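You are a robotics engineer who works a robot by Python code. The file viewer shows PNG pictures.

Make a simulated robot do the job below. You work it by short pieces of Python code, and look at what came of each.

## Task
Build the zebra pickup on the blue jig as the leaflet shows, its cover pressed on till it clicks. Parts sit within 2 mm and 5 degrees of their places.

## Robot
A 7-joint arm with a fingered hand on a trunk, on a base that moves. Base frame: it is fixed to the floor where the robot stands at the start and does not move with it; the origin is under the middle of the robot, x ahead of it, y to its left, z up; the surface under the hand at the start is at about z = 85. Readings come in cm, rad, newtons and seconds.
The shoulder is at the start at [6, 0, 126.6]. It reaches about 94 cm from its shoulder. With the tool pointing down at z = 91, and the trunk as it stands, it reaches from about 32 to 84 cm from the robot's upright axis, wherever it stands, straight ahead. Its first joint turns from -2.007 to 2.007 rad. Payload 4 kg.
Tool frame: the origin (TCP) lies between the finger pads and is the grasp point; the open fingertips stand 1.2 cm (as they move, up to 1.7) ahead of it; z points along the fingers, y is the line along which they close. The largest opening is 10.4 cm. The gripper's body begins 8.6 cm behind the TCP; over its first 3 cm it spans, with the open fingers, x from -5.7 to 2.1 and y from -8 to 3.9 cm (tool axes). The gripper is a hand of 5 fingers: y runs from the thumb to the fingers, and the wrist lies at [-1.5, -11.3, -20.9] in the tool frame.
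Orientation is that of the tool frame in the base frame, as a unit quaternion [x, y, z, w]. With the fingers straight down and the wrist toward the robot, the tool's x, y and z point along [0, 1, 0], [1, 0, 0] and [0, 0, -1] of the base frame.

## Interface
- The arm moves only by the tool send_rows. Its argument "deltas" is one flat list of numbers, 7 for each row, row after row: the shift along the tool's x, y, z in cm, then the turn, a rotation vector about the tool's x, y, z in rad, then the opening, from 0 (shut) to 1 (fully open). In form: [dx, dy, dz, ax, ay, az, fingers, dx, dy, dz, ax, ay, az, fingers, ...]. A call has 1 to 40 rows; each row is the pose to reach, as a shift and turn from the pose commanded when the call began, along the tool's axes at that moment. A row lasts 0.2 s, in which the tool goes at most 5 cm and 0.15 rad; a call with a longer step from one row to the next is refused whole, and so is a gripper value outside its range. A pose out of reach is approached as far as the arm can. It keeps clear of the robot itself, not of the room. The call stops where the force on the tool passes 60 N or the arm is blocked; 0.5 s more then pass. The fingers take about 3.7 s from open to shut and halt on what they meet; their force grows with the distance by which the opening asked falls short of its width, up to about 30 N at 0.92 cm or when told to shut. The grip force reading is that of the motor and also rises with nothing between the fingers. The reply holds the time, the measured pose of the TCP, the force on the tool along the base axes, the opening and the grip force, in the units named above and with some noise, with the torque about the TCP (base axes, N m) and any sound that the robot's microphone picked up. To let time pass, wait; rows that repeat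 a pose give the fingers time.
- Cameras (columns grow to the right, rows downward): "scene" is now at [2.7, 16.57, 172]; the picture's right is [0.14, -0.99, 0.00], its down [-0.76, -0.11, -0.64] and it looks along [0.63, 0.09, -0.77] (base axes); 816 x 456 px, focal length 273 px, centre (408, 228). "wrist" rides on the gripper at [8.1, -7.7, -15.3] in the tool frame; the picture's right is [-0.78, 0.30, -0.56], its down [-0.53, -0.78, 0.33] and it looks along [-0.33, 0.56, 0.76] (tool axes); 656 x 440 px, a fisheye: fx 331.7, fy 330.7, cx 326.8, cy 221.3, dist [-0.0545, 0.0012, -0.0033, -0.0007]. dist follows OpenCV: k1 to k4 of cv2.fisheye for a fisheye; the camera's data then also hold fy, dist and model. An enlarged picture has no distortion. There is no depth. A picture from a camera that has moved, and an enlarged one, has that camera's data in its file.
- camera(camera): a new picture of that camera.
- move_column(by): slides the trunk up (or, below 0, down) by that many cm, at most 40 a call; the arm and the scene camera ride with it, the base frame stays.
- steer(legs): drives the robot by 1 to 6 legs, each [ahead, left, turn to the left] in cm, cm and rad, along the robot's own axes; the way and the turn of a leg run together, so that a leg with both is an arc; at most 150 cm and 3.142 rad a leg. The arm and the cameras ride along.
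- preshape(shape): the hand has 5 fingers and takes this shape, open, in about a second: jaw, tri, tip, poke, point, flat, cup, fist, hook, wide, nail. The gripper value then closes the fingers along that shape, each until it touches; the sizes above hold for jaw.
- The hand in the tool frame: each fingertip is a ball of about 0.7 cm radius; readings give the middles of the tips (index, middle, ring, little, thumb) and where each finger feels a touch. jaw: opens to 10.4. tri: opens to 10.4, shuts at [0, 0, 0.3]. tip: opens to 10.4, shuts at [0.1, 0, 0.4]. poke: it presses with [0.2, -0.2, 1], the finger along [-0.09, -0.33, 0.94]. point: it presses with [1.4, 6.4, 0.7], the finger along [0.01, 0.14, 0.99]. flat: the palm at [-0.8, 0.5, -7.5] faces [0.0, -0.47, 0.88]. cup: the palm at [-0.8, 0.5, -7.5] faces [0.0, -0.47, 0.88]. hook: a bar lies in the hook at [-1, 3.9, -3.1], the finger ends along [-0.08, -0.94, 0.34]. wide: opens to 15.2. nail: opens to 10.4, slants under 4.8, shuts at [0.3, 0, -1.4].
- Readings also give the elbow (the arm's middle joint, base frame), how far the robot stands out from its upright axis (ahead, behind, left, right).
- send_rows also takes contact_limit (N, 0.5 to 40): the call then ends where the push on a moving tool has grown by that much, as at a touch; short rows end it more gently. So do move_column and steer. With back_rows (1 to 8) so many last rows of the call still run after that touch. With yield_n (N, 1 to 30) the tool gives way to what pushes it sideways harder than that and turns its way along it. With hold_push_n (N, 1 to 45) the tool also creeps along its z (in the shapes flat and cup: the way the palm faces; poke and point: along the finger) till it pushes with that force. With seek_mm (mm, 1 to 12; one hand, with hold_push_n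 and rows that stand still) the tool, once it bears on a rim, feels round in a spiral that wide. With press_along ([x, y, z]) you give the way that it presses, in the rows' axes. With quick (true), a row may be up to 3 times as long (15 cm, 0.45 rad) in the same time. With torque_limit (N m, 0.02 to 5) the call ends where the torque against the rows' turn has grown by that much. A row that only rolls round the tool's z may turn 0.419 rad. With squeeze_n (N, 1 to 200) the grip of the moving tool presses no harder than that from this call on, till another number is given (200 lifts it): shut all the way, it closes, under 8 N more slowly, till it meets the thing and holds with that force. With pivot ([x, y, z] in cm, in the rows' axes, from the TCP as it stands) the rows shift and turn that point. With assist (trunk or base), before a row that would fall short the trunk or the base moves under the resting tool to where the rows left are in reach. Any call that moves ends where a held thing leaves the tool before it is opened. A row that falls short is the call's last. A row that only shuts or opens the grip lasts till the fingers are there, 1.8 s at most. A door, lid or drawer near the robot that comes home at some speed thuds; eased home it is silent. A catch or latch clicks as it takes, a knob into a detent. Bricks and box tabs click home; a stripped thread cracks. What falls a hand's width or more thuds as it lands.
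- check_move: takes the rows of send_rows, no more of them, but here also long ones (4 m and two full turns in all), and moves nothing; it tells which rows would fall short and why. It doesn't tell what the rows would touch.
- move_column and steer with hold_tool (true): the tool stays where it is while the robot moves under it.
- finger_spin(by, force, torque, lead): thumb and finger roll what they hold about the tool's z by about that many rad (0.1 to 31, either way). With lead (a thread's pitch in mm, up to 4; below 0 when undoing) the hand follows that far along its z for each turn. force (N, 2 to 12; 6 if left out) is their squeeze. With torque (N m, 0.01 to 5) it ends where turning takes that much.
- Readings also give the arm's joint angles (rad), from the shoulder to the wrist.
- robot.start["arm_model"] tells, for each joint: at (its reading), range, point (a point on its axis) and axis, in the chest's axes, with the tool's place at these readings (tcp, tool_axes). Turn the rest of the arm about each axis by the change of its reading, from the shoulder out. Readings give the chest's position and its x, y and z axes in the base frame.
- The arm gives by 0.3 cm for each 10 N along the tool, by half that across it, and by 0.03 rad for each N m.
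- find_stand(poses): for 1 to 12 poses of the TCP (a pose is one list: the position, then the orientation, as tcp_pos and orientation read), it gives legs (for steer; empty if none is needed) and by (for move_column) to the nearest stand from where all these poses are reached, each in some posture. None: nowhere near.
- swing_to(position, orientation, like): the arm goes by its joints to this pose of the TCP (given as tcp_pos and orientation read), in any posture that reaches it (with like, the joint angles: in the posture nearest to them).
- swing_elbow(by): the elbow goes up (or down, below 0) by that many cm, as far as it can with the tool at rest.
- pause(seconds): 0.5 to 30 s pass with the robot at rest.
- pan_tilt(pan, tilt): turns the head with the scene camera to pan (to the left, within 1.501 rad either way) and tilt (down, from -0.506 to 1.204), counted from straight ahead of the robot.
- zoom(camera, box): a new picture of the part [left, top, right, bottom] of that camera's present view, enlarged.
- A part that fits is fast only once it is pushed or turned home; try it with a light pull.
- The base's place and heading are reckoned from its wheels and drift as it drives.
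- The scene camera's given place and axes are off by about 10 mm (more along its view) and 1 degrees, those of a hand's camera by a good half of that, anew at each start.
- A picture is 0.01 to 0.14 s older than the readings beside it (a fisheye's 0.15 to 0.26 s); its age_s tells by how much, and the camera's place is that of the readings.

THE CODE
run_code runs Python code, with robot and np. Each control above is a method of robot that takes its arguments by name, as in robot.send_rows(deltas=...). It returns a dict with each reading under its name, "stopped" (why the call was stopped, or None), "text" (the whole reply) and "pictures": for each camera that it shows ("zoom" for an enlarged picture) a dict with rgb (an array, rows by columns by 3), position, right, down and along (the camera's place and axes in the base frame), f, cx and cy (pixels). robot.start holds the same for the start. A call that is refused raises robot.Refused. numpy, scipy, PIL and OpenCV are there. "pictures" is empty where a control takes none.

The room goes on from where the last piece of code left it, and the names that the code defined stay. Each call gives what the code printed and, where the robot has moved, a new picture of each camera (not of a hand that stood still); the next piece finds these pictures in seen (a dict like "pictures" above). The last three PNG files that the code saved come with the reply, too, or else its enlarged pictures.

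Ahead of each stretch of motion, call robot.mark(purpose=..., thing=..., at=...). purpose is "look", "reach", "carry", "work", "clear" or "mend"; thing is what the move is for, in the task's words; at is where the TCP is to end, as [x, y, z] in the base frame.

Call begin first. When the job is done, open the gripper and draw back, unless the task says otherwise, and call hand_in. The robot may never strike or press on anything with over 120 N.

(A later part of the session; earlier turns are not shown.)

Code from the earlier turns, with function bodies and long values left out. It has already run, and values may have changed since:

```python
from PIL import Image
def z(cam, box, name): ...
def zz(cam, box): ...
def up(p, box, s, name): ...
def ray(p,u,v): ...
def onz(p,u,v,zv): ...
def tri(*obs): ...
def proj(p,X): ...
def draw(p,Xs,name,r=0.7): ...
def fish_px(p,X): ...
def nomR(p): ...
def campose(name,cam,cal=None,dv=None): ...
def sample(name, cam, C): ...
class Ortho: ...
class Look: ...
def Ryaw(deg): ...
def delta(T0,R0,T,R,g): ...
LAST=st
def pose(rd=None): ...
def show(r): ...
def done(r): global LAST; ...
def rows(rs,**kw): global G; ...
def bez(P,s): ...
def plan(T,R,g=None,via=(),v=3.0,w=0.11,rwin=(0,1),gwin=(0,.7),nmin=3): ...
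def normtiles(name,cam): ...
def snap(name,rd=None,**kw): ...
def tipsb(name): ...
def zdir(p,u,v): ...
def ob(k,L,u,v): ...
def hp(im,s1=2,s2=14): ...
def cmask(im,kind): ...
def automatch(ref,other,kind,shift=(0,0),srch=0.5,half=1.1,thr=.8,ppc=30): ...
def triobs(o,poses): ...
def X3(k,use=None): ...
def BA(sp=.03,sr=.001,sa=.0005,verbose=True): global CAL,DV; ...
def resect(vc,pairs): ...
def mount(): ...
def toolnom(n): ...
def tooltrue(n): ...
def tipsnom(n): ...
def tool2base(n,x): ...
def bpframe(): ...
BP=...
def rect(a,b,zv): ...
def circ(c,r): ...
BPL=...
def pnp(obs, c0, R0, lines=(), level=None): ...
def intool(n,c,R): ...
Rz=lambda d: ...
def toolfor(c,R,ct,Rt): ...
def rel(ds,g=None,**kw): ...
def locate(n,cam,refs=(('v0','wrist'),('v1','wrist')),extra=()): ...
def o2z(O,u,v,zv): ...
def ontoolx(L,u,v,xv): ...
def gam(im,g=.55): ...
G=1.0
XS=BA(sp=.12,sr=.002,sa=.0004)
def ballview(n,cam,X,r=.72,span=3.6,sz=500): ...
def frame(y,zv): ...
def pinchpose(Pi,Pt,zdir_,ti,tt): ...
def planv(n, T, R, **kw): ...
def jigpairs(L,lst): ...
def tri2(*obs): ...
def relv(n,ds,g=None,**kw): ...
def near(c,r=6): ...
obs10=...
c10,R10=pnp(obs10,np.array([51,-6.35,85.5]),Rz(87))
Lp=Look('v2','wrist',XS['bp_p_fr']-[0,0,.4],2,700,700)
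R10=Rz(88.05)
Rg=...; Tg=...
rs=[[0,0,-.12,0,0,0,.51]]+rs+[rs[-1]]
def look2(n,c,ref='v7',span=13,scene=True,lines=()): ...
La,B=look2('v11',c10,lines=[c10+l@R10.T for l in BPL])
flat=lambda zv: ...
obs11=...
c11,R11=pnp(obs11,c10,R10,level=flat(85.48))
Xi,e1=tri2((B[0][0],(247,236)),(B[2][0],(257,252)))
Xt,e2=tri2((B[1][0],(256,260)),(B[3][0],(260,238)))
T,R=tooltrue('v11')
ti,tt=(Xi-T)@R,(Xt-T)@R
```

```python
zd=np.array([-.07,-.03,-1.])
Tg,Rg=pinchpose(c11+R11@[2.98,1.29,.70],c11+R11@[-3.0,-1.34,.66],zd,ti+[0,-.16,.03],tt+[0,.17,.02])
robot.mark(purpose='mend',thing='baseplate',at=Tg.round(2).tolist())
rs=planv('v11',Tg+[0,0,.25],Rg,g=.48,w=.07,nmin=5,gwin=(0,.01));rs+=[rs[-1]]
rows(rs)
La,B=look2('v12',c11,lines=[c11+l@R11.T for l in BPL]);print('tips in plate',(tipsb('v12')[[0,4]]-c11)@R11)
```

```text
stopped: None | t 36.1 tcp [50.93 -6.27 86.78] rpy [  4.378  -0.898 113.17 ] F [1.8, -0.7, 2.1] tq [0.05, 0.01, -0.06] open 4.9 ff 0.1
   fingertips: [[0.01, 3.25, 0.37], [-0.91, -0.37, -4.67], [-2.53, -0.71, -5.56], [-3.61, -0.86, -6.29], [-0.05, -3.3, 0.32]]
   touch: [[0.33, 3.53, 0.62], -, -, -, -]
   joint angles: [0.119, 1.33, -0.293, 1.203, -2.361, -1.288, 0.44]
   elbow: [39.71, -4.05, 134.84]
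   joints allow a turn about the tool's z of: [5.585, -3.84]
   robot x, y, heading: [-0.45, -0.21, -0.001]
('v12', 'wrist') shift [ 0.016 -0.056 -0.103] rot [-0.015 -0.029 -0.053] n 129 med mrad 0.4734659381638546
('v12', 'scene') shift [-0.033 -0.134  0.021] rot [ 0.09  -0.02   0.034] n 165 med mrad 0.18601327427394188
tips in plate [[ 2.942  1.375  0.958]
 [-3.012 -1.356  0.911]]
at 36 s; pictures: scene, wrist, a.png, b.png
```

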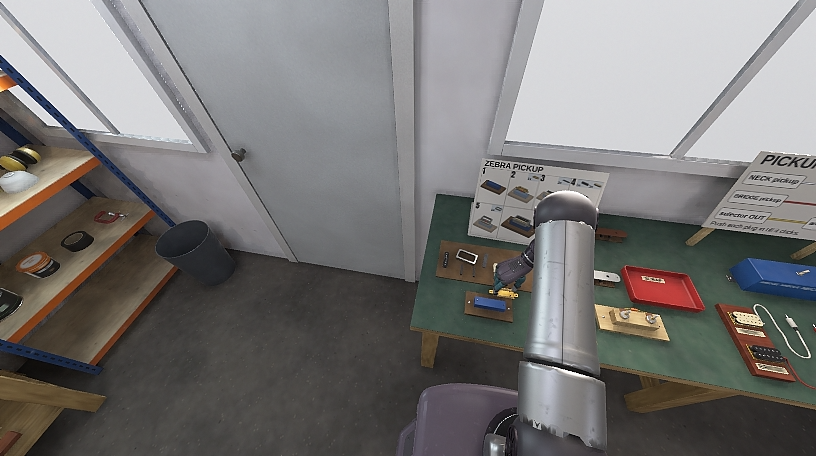

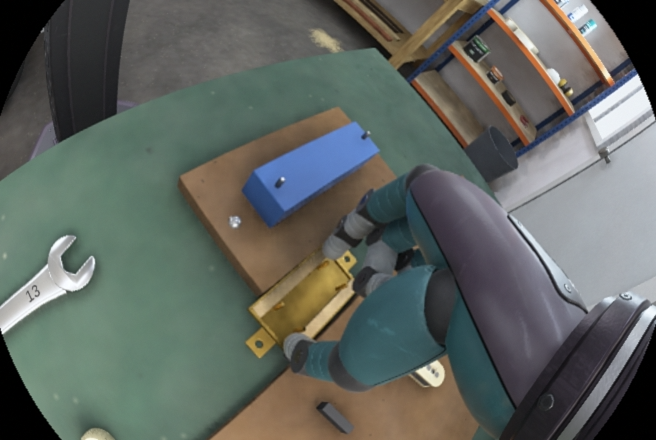

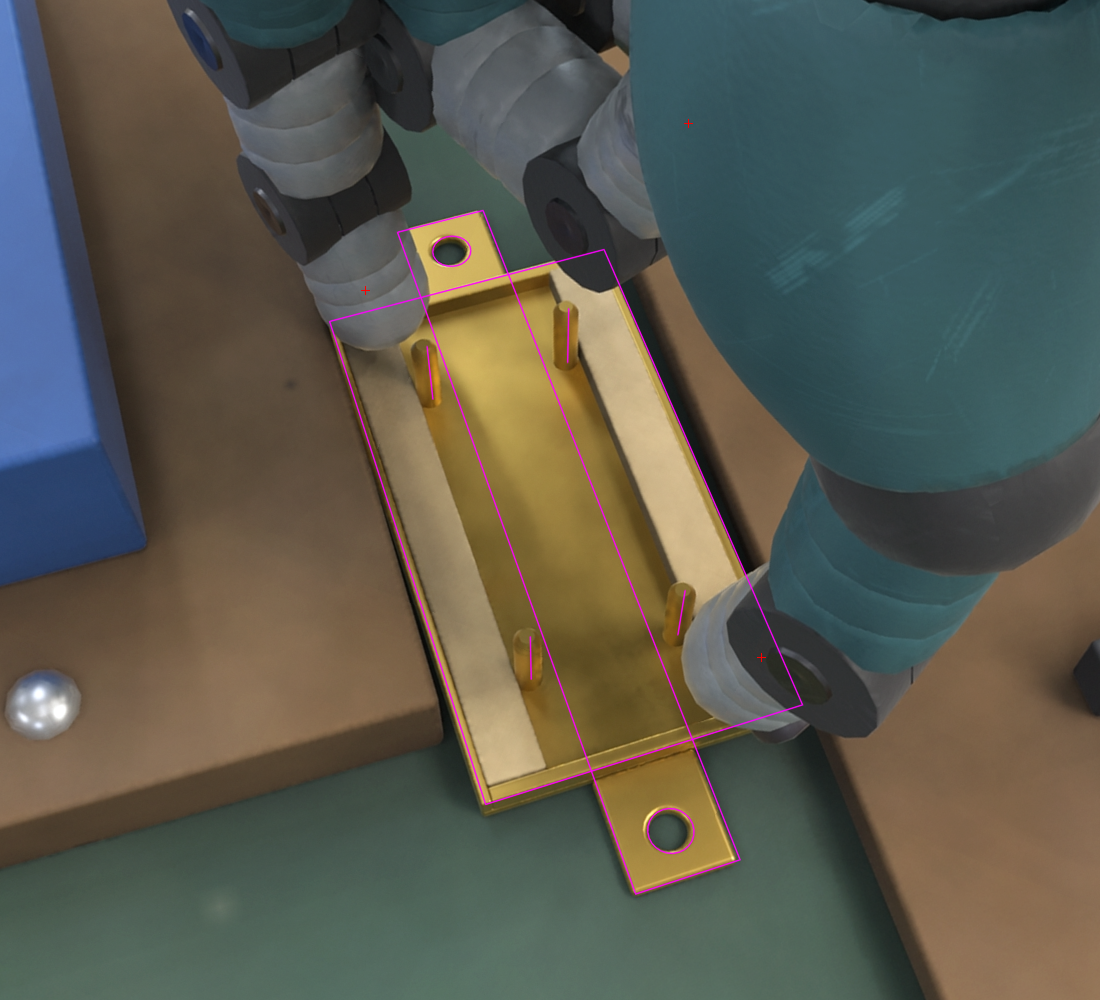

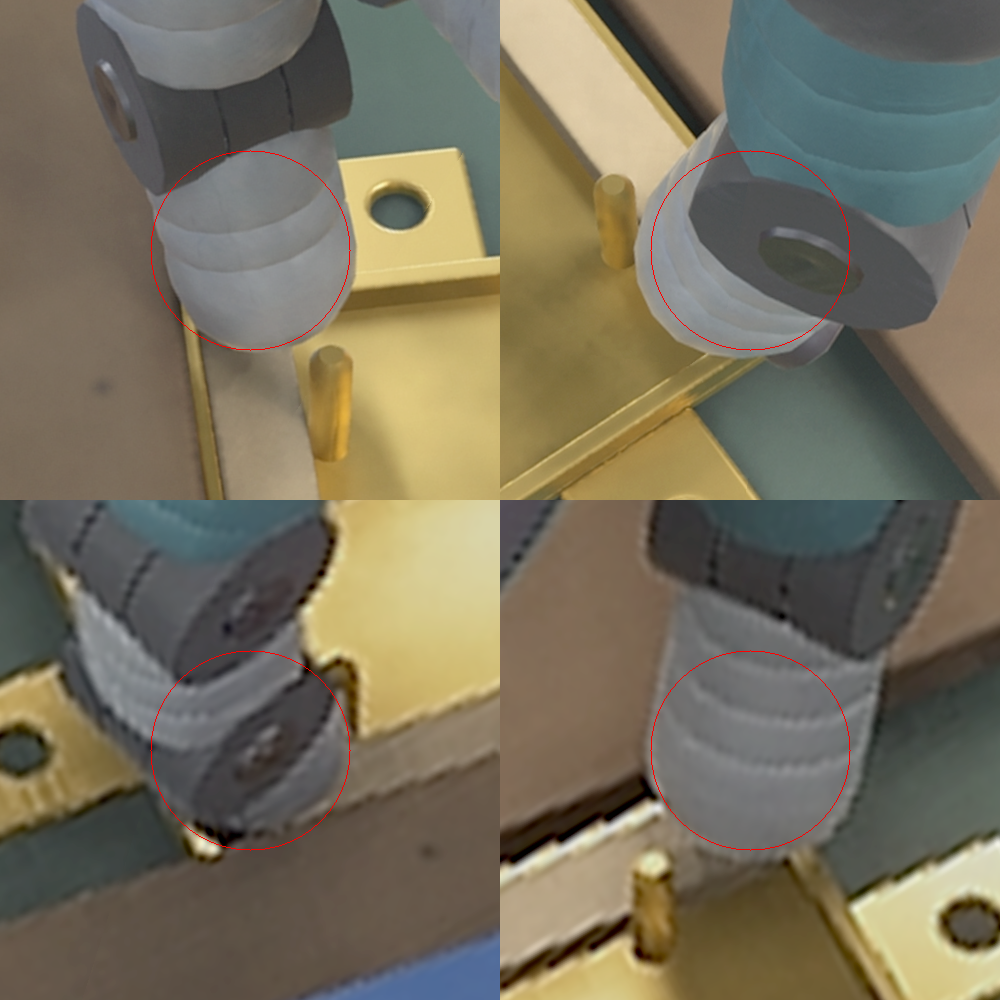

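```python
R=tooltrue('v12')[1];g0=G
mk=lambda d,g:list(R.T@R11@np.array(d,float))+[0,0,0,g]
rows([mk([0,-.09,-.16],g0),mk([0,-.09,-.32],g0),mk([0,-.09,-.34],g0),mk([0,-.03,-.34],0),mk([0,-.03,-.34],0),mk([0,-.03,-.34],0),mk([0,-.03,-.34],0)],squeeze_n=4)
La,B=look2('v13',c11,lines=[c11+l@R11.T for l in BPL]);print('tips in plate',(tipsb('v13')[[0,4]]-c11)@R11);print(LAST.get('touch'))
```

```text
stopped: None | t 38.2 tcp [50.97 -6.14 86.58] rpy [  4.423  -0.678 113.291] F [-0.6, -1.0, 5.4] tq [-0.14, -0.1, -0.05] open 4.68 ff 4.1
   mean force: [0.88, -0.71, 5.72]
   fingertips: [[-0.05, 2.87, 0.43], [-0.9, -0.41, -5.4], [-2.55, -0.65, -6.08], [-3.58, -0.74, -6.71], [-0.05, -3.3, 0.32]]
   touch: [[0.1, 2.64, 0.7], -, -, -, [-0.42, -3.67, 1.09]]
   joint angles: [0.115, 1.333, -0.295, 1.203, -2.36, -1.281, 0.44]
   elbow: [39.71, -3.99, 134.94]
   joints allow a turn about the tool's z of: [5.585, -3.84]
   robot x, y, heading: [-0.45, -0.21, -0.001]
('v13', 'wrist') shift [ 0.118  0.013 -0.155] rot [-0.026  0.013 -0.052] n 128 med mrad 0.4852119702502902
('v13', 'scene') shift [-0.021 -0.128  0.045] rot [ 0.089 -0.002  0.034] n 162 med mrad 0.18019161070789483
tips in plate [[ 2.684  1.178  0.666]
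 [-2.943 -1.354  0.727]]
[[0.1, 2.64, 0.7], None, None, None, [-0.42, -3.67, 1.09]]
at 38 s; pictures: scene, wrist, a.png, b.png
```

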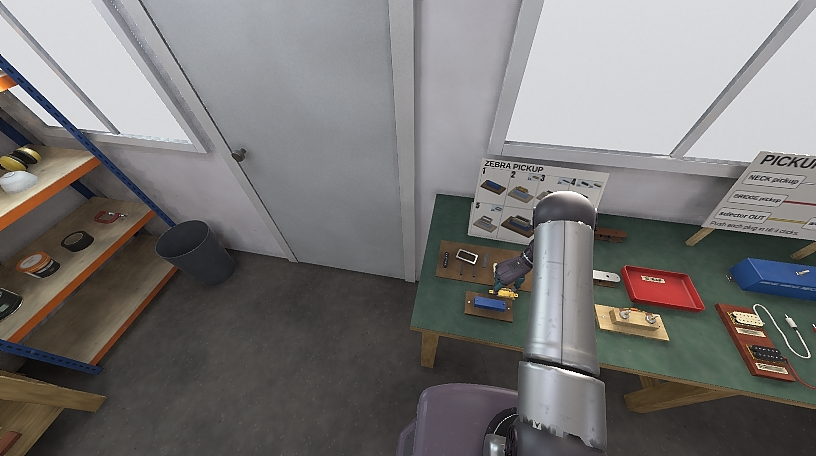

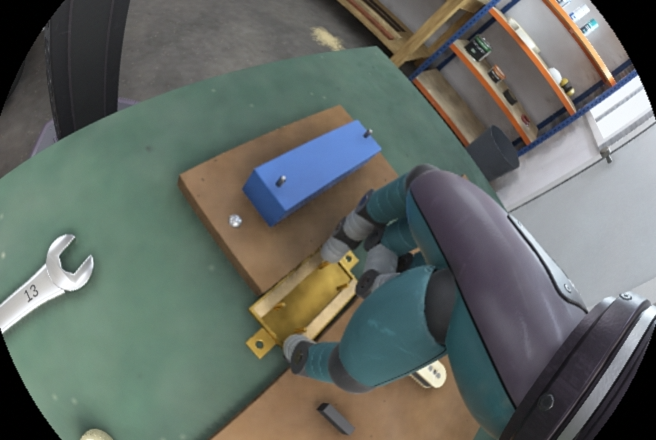

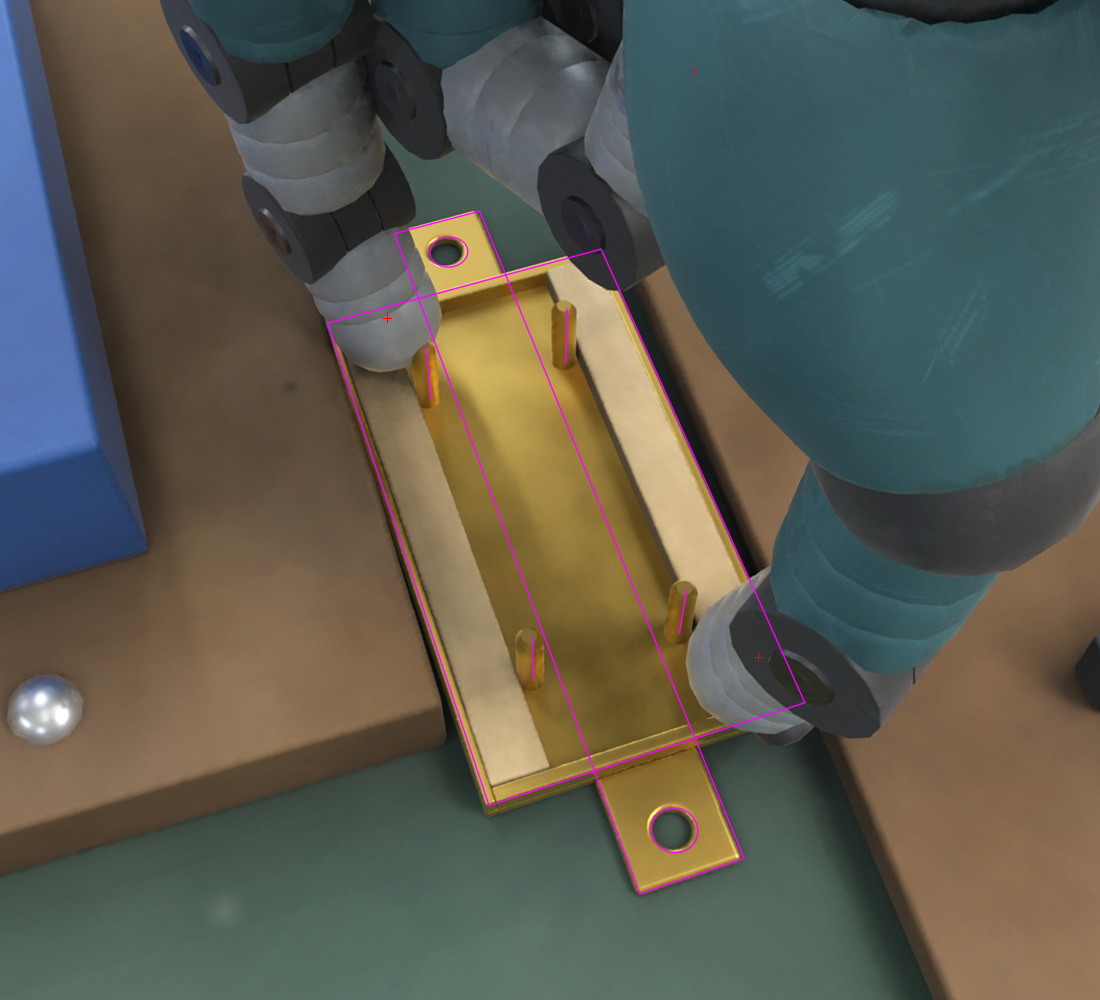

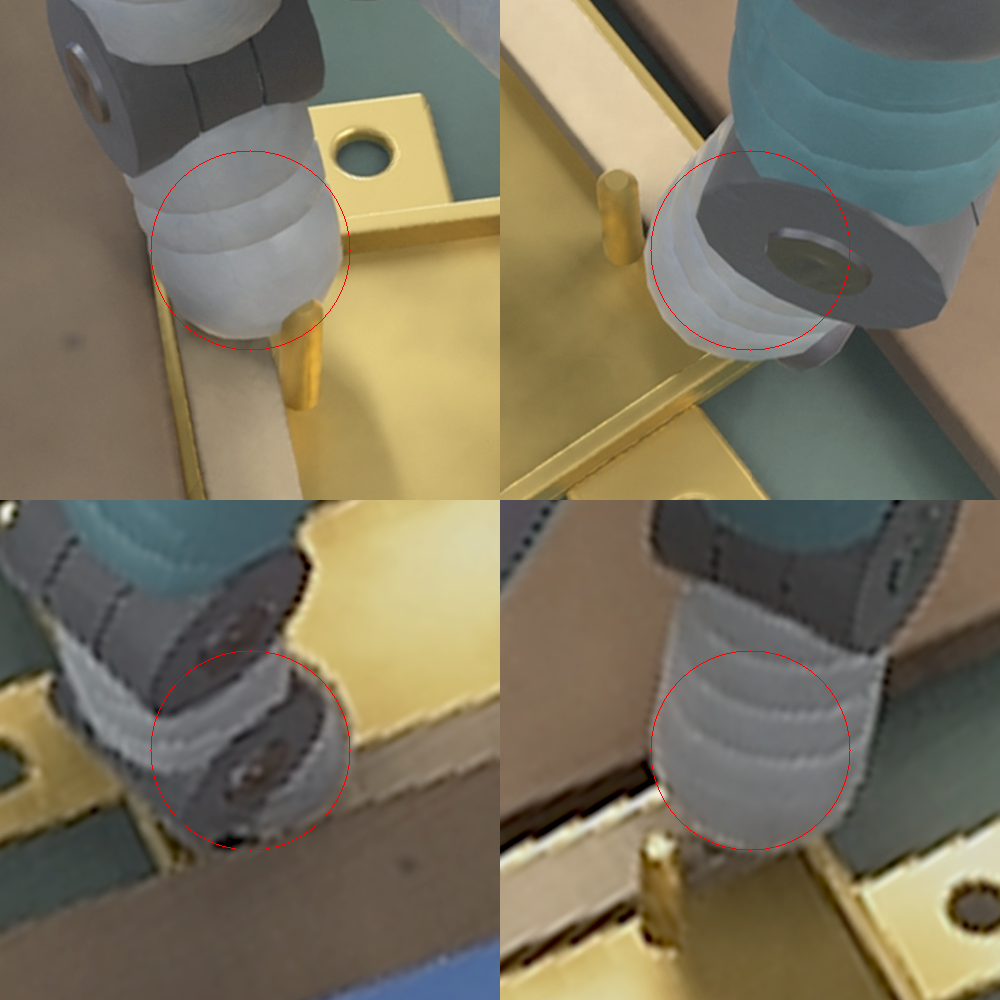

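```python
rows([mk([0.03,0.02,.1],0),mk([0.05,0.03,.17],0),mk([0.05,0.03,.17],0),mk([0.05,0.03,.17],0)],squeeze_n=5)
La,B=look2('v14',c11,lines=[c11+l@R11.T for l in BPL]);print('tips in plate',(tipsb('v14')[[0,4]]-c11)@R11)
```

```text
stopped: None | t 39.1 tcp [50.88 -6.07 86.57] rpy [  4.626  -0.832 113.171] F [0.9, -1.4, 2.1] tq [-0.04, 0.0, -0.03] open 4.57 ff 4.6
   mean force: [1.21, -1.57, 2.33]
   fingertips: [[-0.05, 2.87, 0.43], [-0.91, -0.35, -5.62], [-2.39, -0.5, -6.36], [-3.68, -0.6, -6.92], [-0.05, -3.3, 0.32]]
   touch: [[-0.02, 2.43, 0.64], -, -, -, [-0.44, -3.56, 1.08]]
   joint angles: [0.115, 1.333, -0.295, 1.204, -2.36, -1.285, 0.44]
   elbow: [39.71, -3.99, 134.94]
   joints allow a turn about the tool's z of: [5.585, -3.84]
   robot x, y, heading: [-0.45, -0.21, -0.001]
('v14', 'wrist') shift [-0.054 -0.028  0.094] rot [-0.131 -0.292  0.031] n 125 med mrad 0.5007980451475886
('v14', 'scene') shift [ 0.006 -0.093  0.058] rot [0.069 0.011 0.023] n 162 med mrad 0.18191659691757833
tips in plate [[ 2.744  1.243  0.684]
 [-2.882 -1.292  0.738]]
at 39 s; pictures: scene, wrist, a.png, b.png
```

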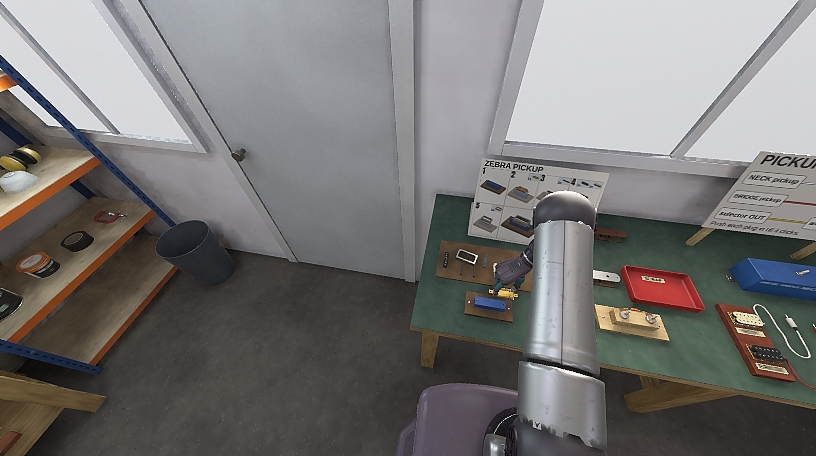

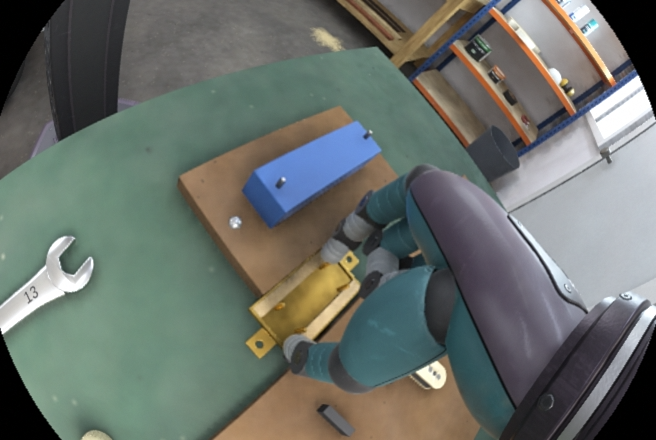

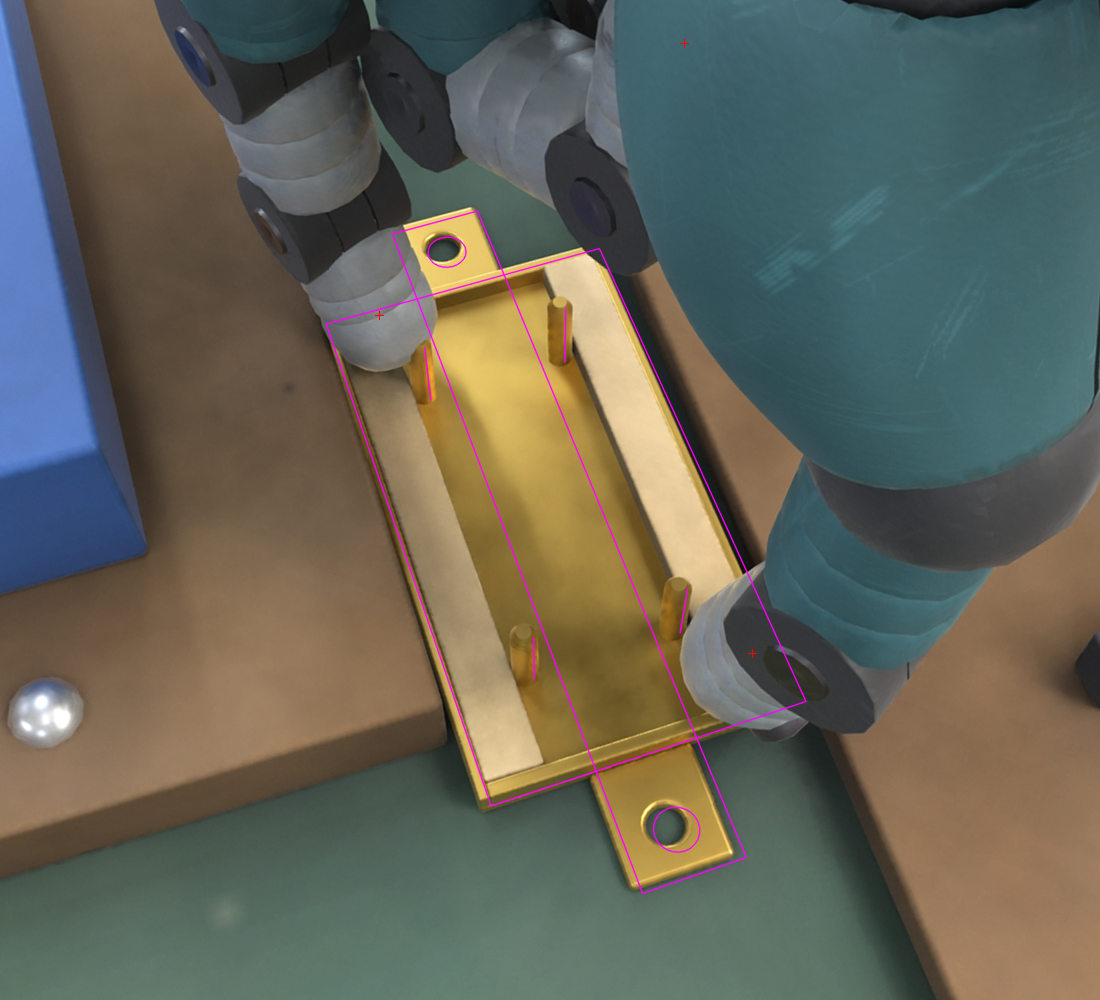

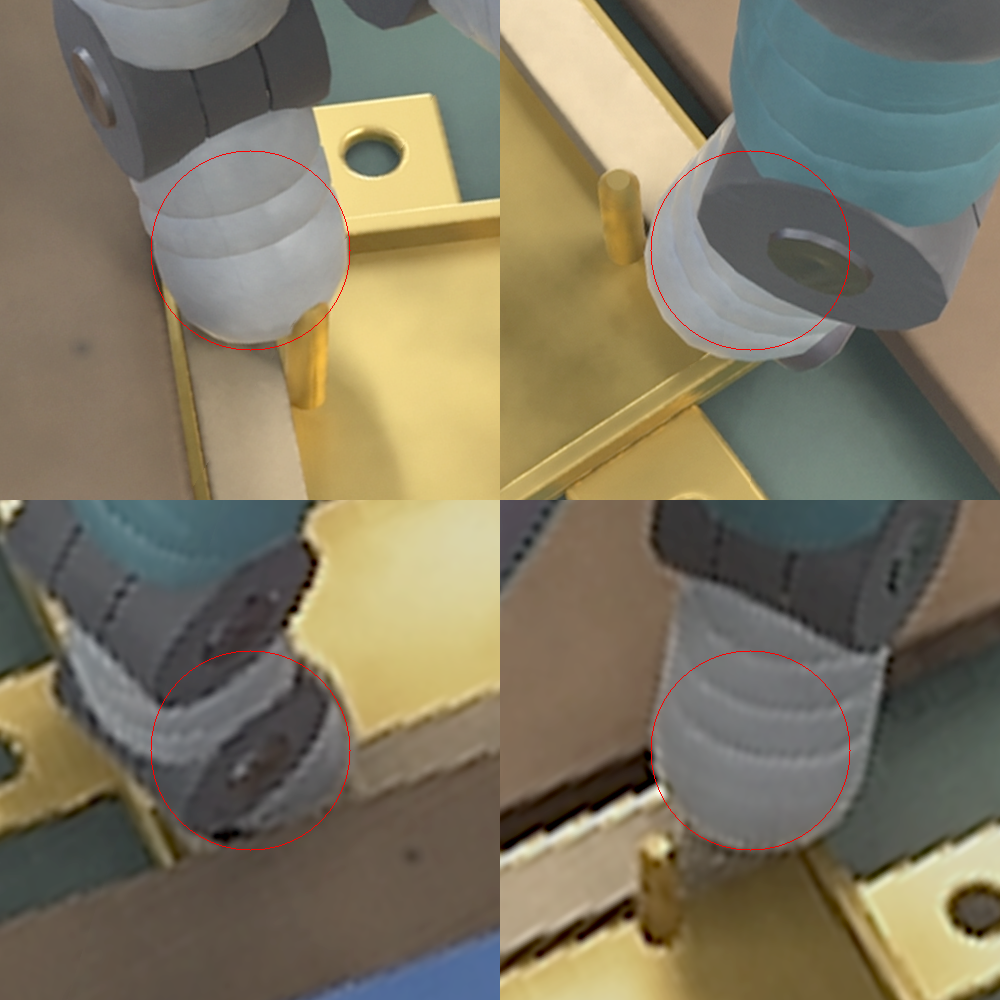

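```python
rows([mk([-.02,-.04,.1],0),mk([-.02,-.06,.16],0),mk([-.02,-.06,.2],0),mk([-.02,-.06,.2],0)])
La,B=look2('v15',c11,lines=[c11+l@R11.T for l in BPL]);print('tips in plate',(tipsb('v15')[[0,4]]-c11)@R11)
```

```text
stopped: None | t 40.0 tcp [50.87 -6.07 86.69] rpy [  4.603  -0.944 113.167] F [-0.1, -0.3, -1.5] tq [-0.03, -0.02, 0.01] open 4.51 ff 5.0
   fingertips: [[-0.05, 2.87, 0.43], [-0.91, -0.35, -5.62], [-2.39, -0.5, -6.36], [-3.68, -0.6, -6.92], [-0.05, -3.3, 0.32]]
   touch: [[-0.01, 2.52, 0.65], -, -, -, [-0.41, -3.55, 1.11]]
   joint angles: [0.115, 1.33, -0.295, 1.204, -2.36, -1.288, 0.44]
   elbow: [39.66, -3.87, 134.95]
   joints allow a turn about the tool's z of: [5.585, -3.84]
   robot x, y, heading: [-0.45, -0.21, -0.001]
('v15', 'wrist') shift [ 0.032 -0.115 -0.139] rot [-0.031 -0.041  0.044] n 129 med mrad 0.4869114821646905
('v15', 'scene') shift [ 0.015 -0.099  0.076] rot [0.071 0.022 0.031] n 161 med mrad 0.198577578839505
tips in plate [[ 2.747  1.245  0.75 ]
 [-2.88  -1.289  0.778]]
at 40 s; pictures: scene, wrist, a.png, b.png
```

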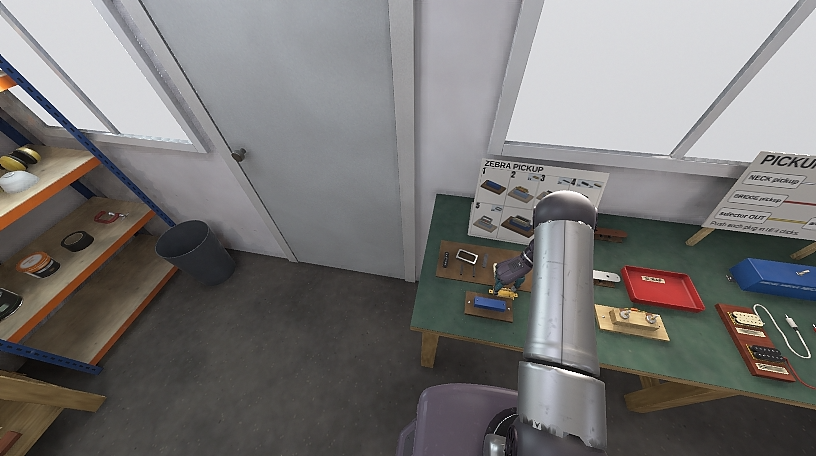

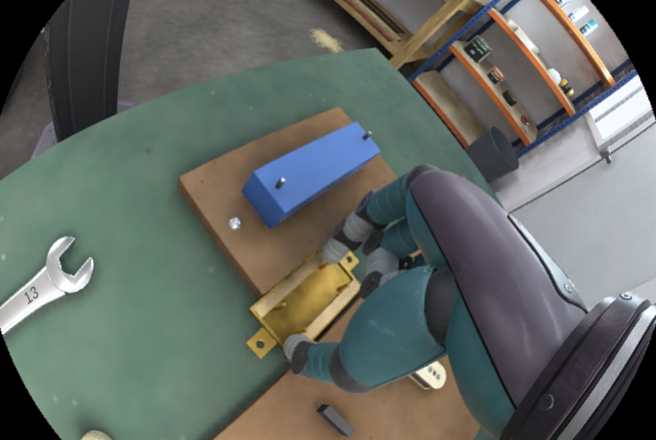

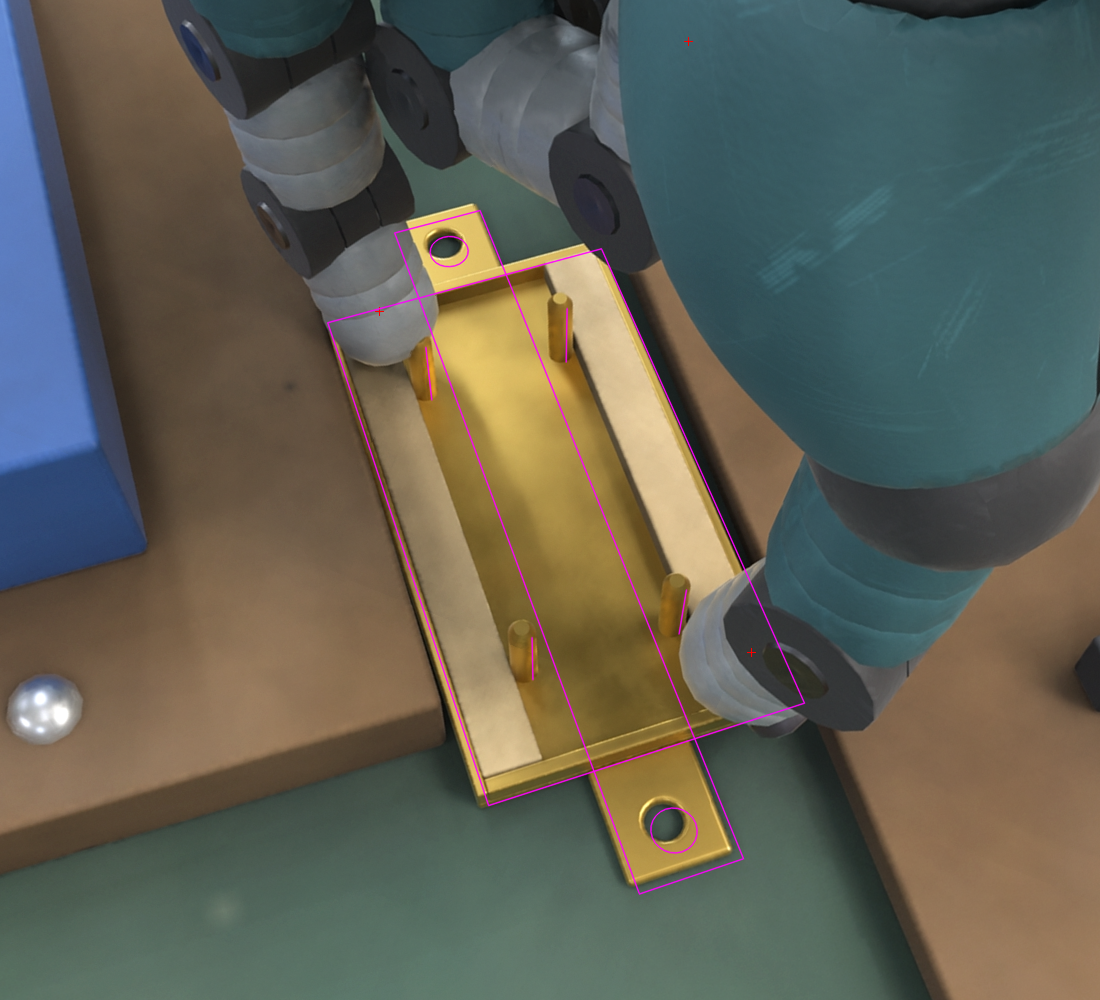

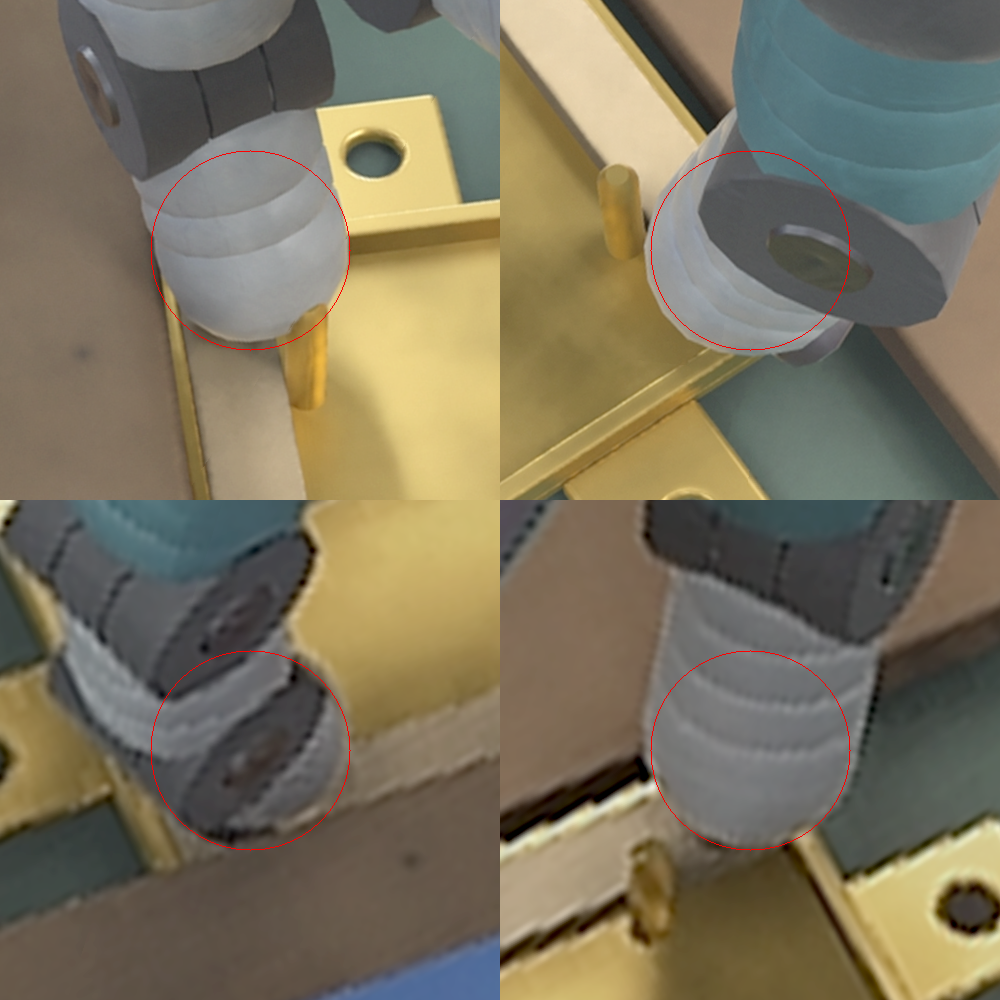

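```python
robot.mark(purpose='carry',thing='baseplate',at=[45.3,-.8,90.1])
rows([mk([0,-.04,.0],0),mk([0,-.08,.0],0),mk([0,-.1,.05],0),mk([0,-.1,.3],0),mk([0,-.1,.7],0),mk([0,-.1,1.0],0)],squeeze_n=9)
La,B=look2('v16',c11+[0,0,1],lines=[c11+[0,0,1]+l@R11.T for l in BPL]);print('tips in plate',(tipsb('v16')[[0,4]]-c11)@R11)
```

```text
stopped: stopped in row 4: the held thing left the tool; the commanded pose is now the measured one | t 40.9 tcp [51.02 -6.29 86.88] rpy [  4.603  -0.944 113.167] F [-0.8, -1.4, 0.4] tq [0.04, 0.01, 0.02] open 2.62 ff 8.9
   fingertips: [[0.24, 1.04, 0.13], [-0.93, -0.21, -5.94], [-2.48, -0.51, -6.5], [-3.7, -0.59, -6.91], [0.09, -1.31, 0.05]]
   touch: [-, -, -, -, [-0.53, -1.24, 0.55]]
   joint angles: [0.117, 1.332, -0.297, 1.199, -2.361, -1.293, 0.443]
   elbow: [39.81, -3.93, 134.69]
   joints allow a turn about the tool's z of: [5.585, -3.84]
   robot x, y, heading: [-0.45, -0.21, -0.001]
   stopped in row 4: the held thing left the tool; the commanded pose is now the measured one
('v16', 'wrist') shift [-0.04  -0.089 -0.033] rot [-0.139  0.086 -0.078] n 132 med mrad 0.4331627622982751
('v16', 'scene') shift [ 0.002 -0.116  0.073] rot [0.082 0.013 0.029] n 161 med mrad 0.2238982199707354
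tips in plate [[ 0.896  0.61   1.238]
 [-1.185 -0.496  1.275]]
at 42 s; pictures: scene, wrist, a.png, b.png
```

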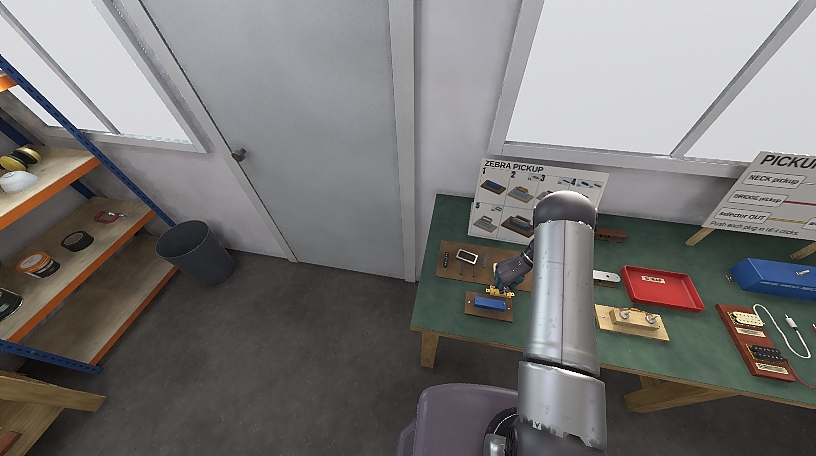

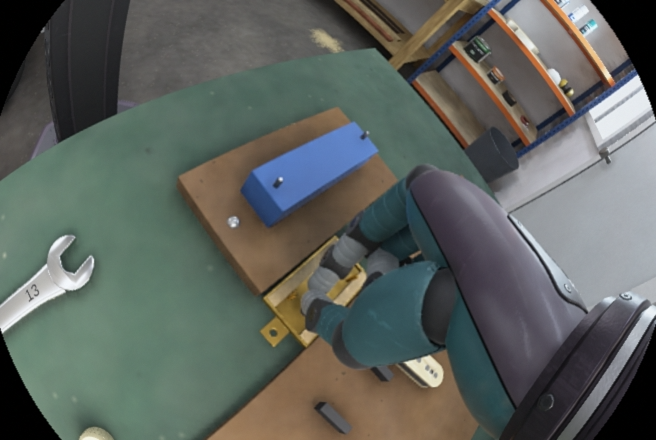

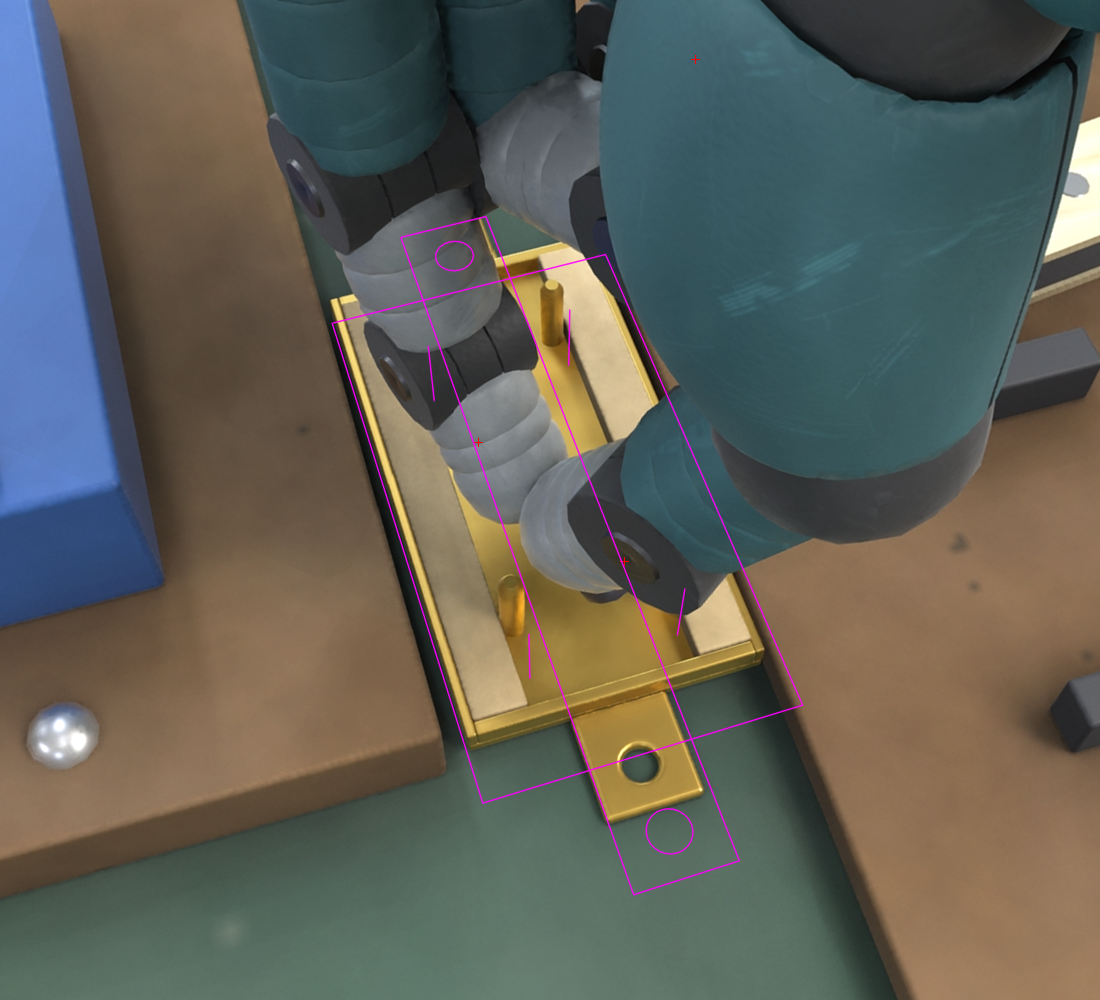

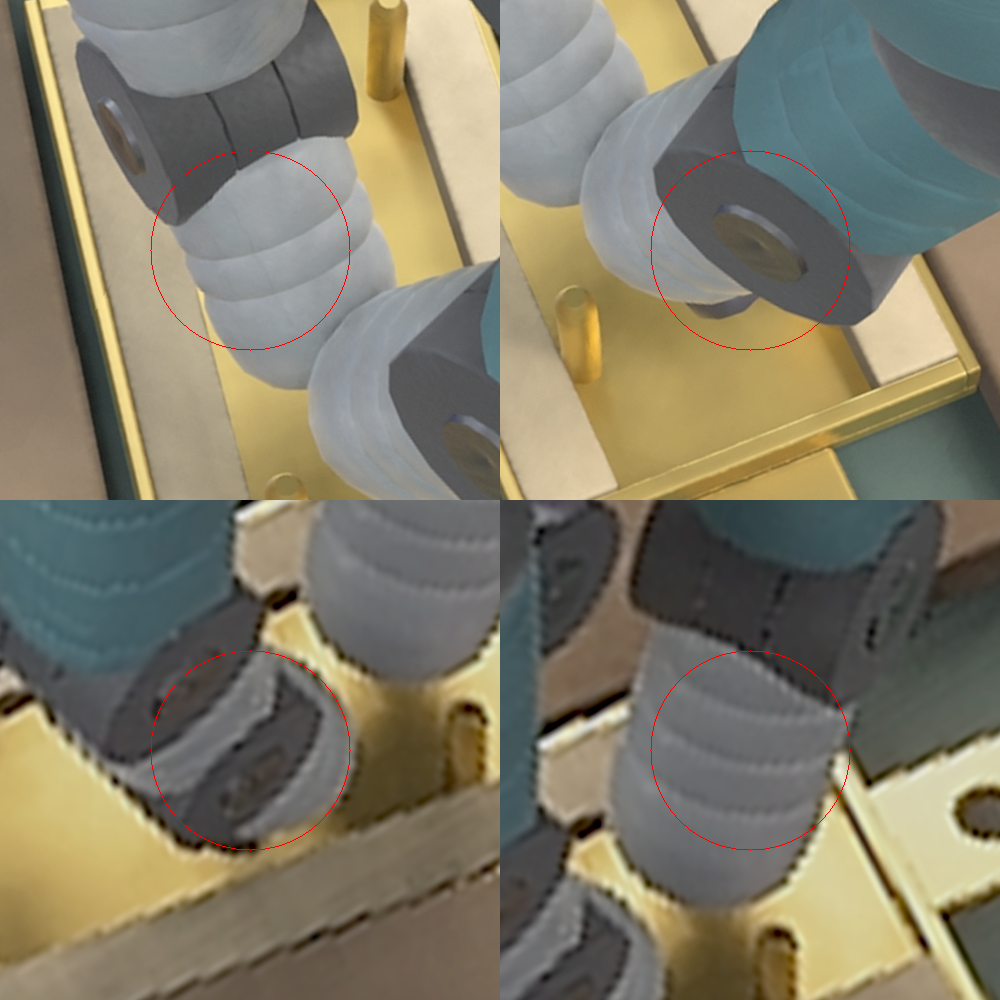

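```python
obs16=[(La,BP[k],uv) for k,uv in [('hn',(640,763)),('cnl',(470,738)),('cnr',(764,651)),('cfl',(332,301)),('enl',(607,821)),('enr',(703,792)),('pfr',(552,286)),('pnl',(511,583))]]
c16,R16=pnp(obs16,c11,R11,level=flat(85.5));print(c16,R16)
Tg,Rg=pinchpose(c16+R16@[2.89,1.21,.70],c16+R16@[-2.99,-1.29,.72],zd,[0,3.12,.40],[0,-3.27,.31])
robot.mark(purpose='mend',thing='baseplate',at=Tg.round(2).tolist())
T,R=tooltrue('v16');print(T,Tg)
def rowv(n,T,R,g):
    Tn,Rn=tooltrue(n);return delta(Tn,Rn,T,R,g)
g=.478
rs=[rowv('v16',T+[0,0,.6],R,.05),rowv('v16',Tg+[0,0,1.4],Rg,.15)]+[rowv('v16',Tg+[0,0,1.4],Rg,g)]+[rowv('v16',Tg+[0,0,h],Rg,g) for h in(1.25,1.0,.75,.6,.6)]
rows(rs,squeeze_n=200)
La,B=look2('v17',c16,lines=[c16+l@R16.T for l in BPL]);print('tips in plate',(tipsb('v17')[[0,4]]-c16)@R16)
```

```text
pnp res [ 0.4  1.4 -1.3 -0.3  0.  -0.8  0.1 -0.8 -0.3  0.4  1.2 -0.8 -0.1  1.2 -0.  -0.3 -0.5  0.3 -0.1] sd [0.01  0.017 0.033] [0.232 0.261 0.136]
[51.162 -5.081 85.482] [[ 0.019 -1.    -0.   ]
 [ 1.     0.019 -0.001]
 [ 0.001 -0.     1.   ]]
[51.035 -6.194 86.847] [51.199 -5.056 86.547]
stopped: None | t 44.4 tcp [51.17 -5.05 86.98] rpy [  4.525  -0.754 111.78 ] F [0.1, 0.5, -0.5] tq [0.04, -0.01, -0.01] open 4.96 ff 0.1
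   fingertips: [[0.02, 3.23, 0.45], [-0.94, -0.4, -4.63], [-2.57, -0.71, -5.5], [-3.69, -0.93, -6.18], [-0.04, -3.28, 0.3]]
   joint angles: [0.098, 1.318, -0.293, 1.223, -2.335, -1.274, 0.461]
   elbow: [40.12, -3.42, 135.15]
   joints allow a turn about the tool's z of: [5.585, -3.84]
   robot x, y, heading: [-0.45, -0.21, -0.001]
('v17', 'wrist') shift [-0.024 -0.163  0.224] rot [ 0.033  0.005 -0.035] n 120 med mrad 0.44916794774411495
('v17', 'scene') shift [-0.015 -0.018  0.018] rot [ 0.028 -0.006  0.007] n 148 med mrad 0.20173499397896194
tips in plate [[ 3.001  1.386  1.325]
 [-2.969 -1.213  1.395]]
at 44 s; pictures: scene, wrist, a.png, b.png
```

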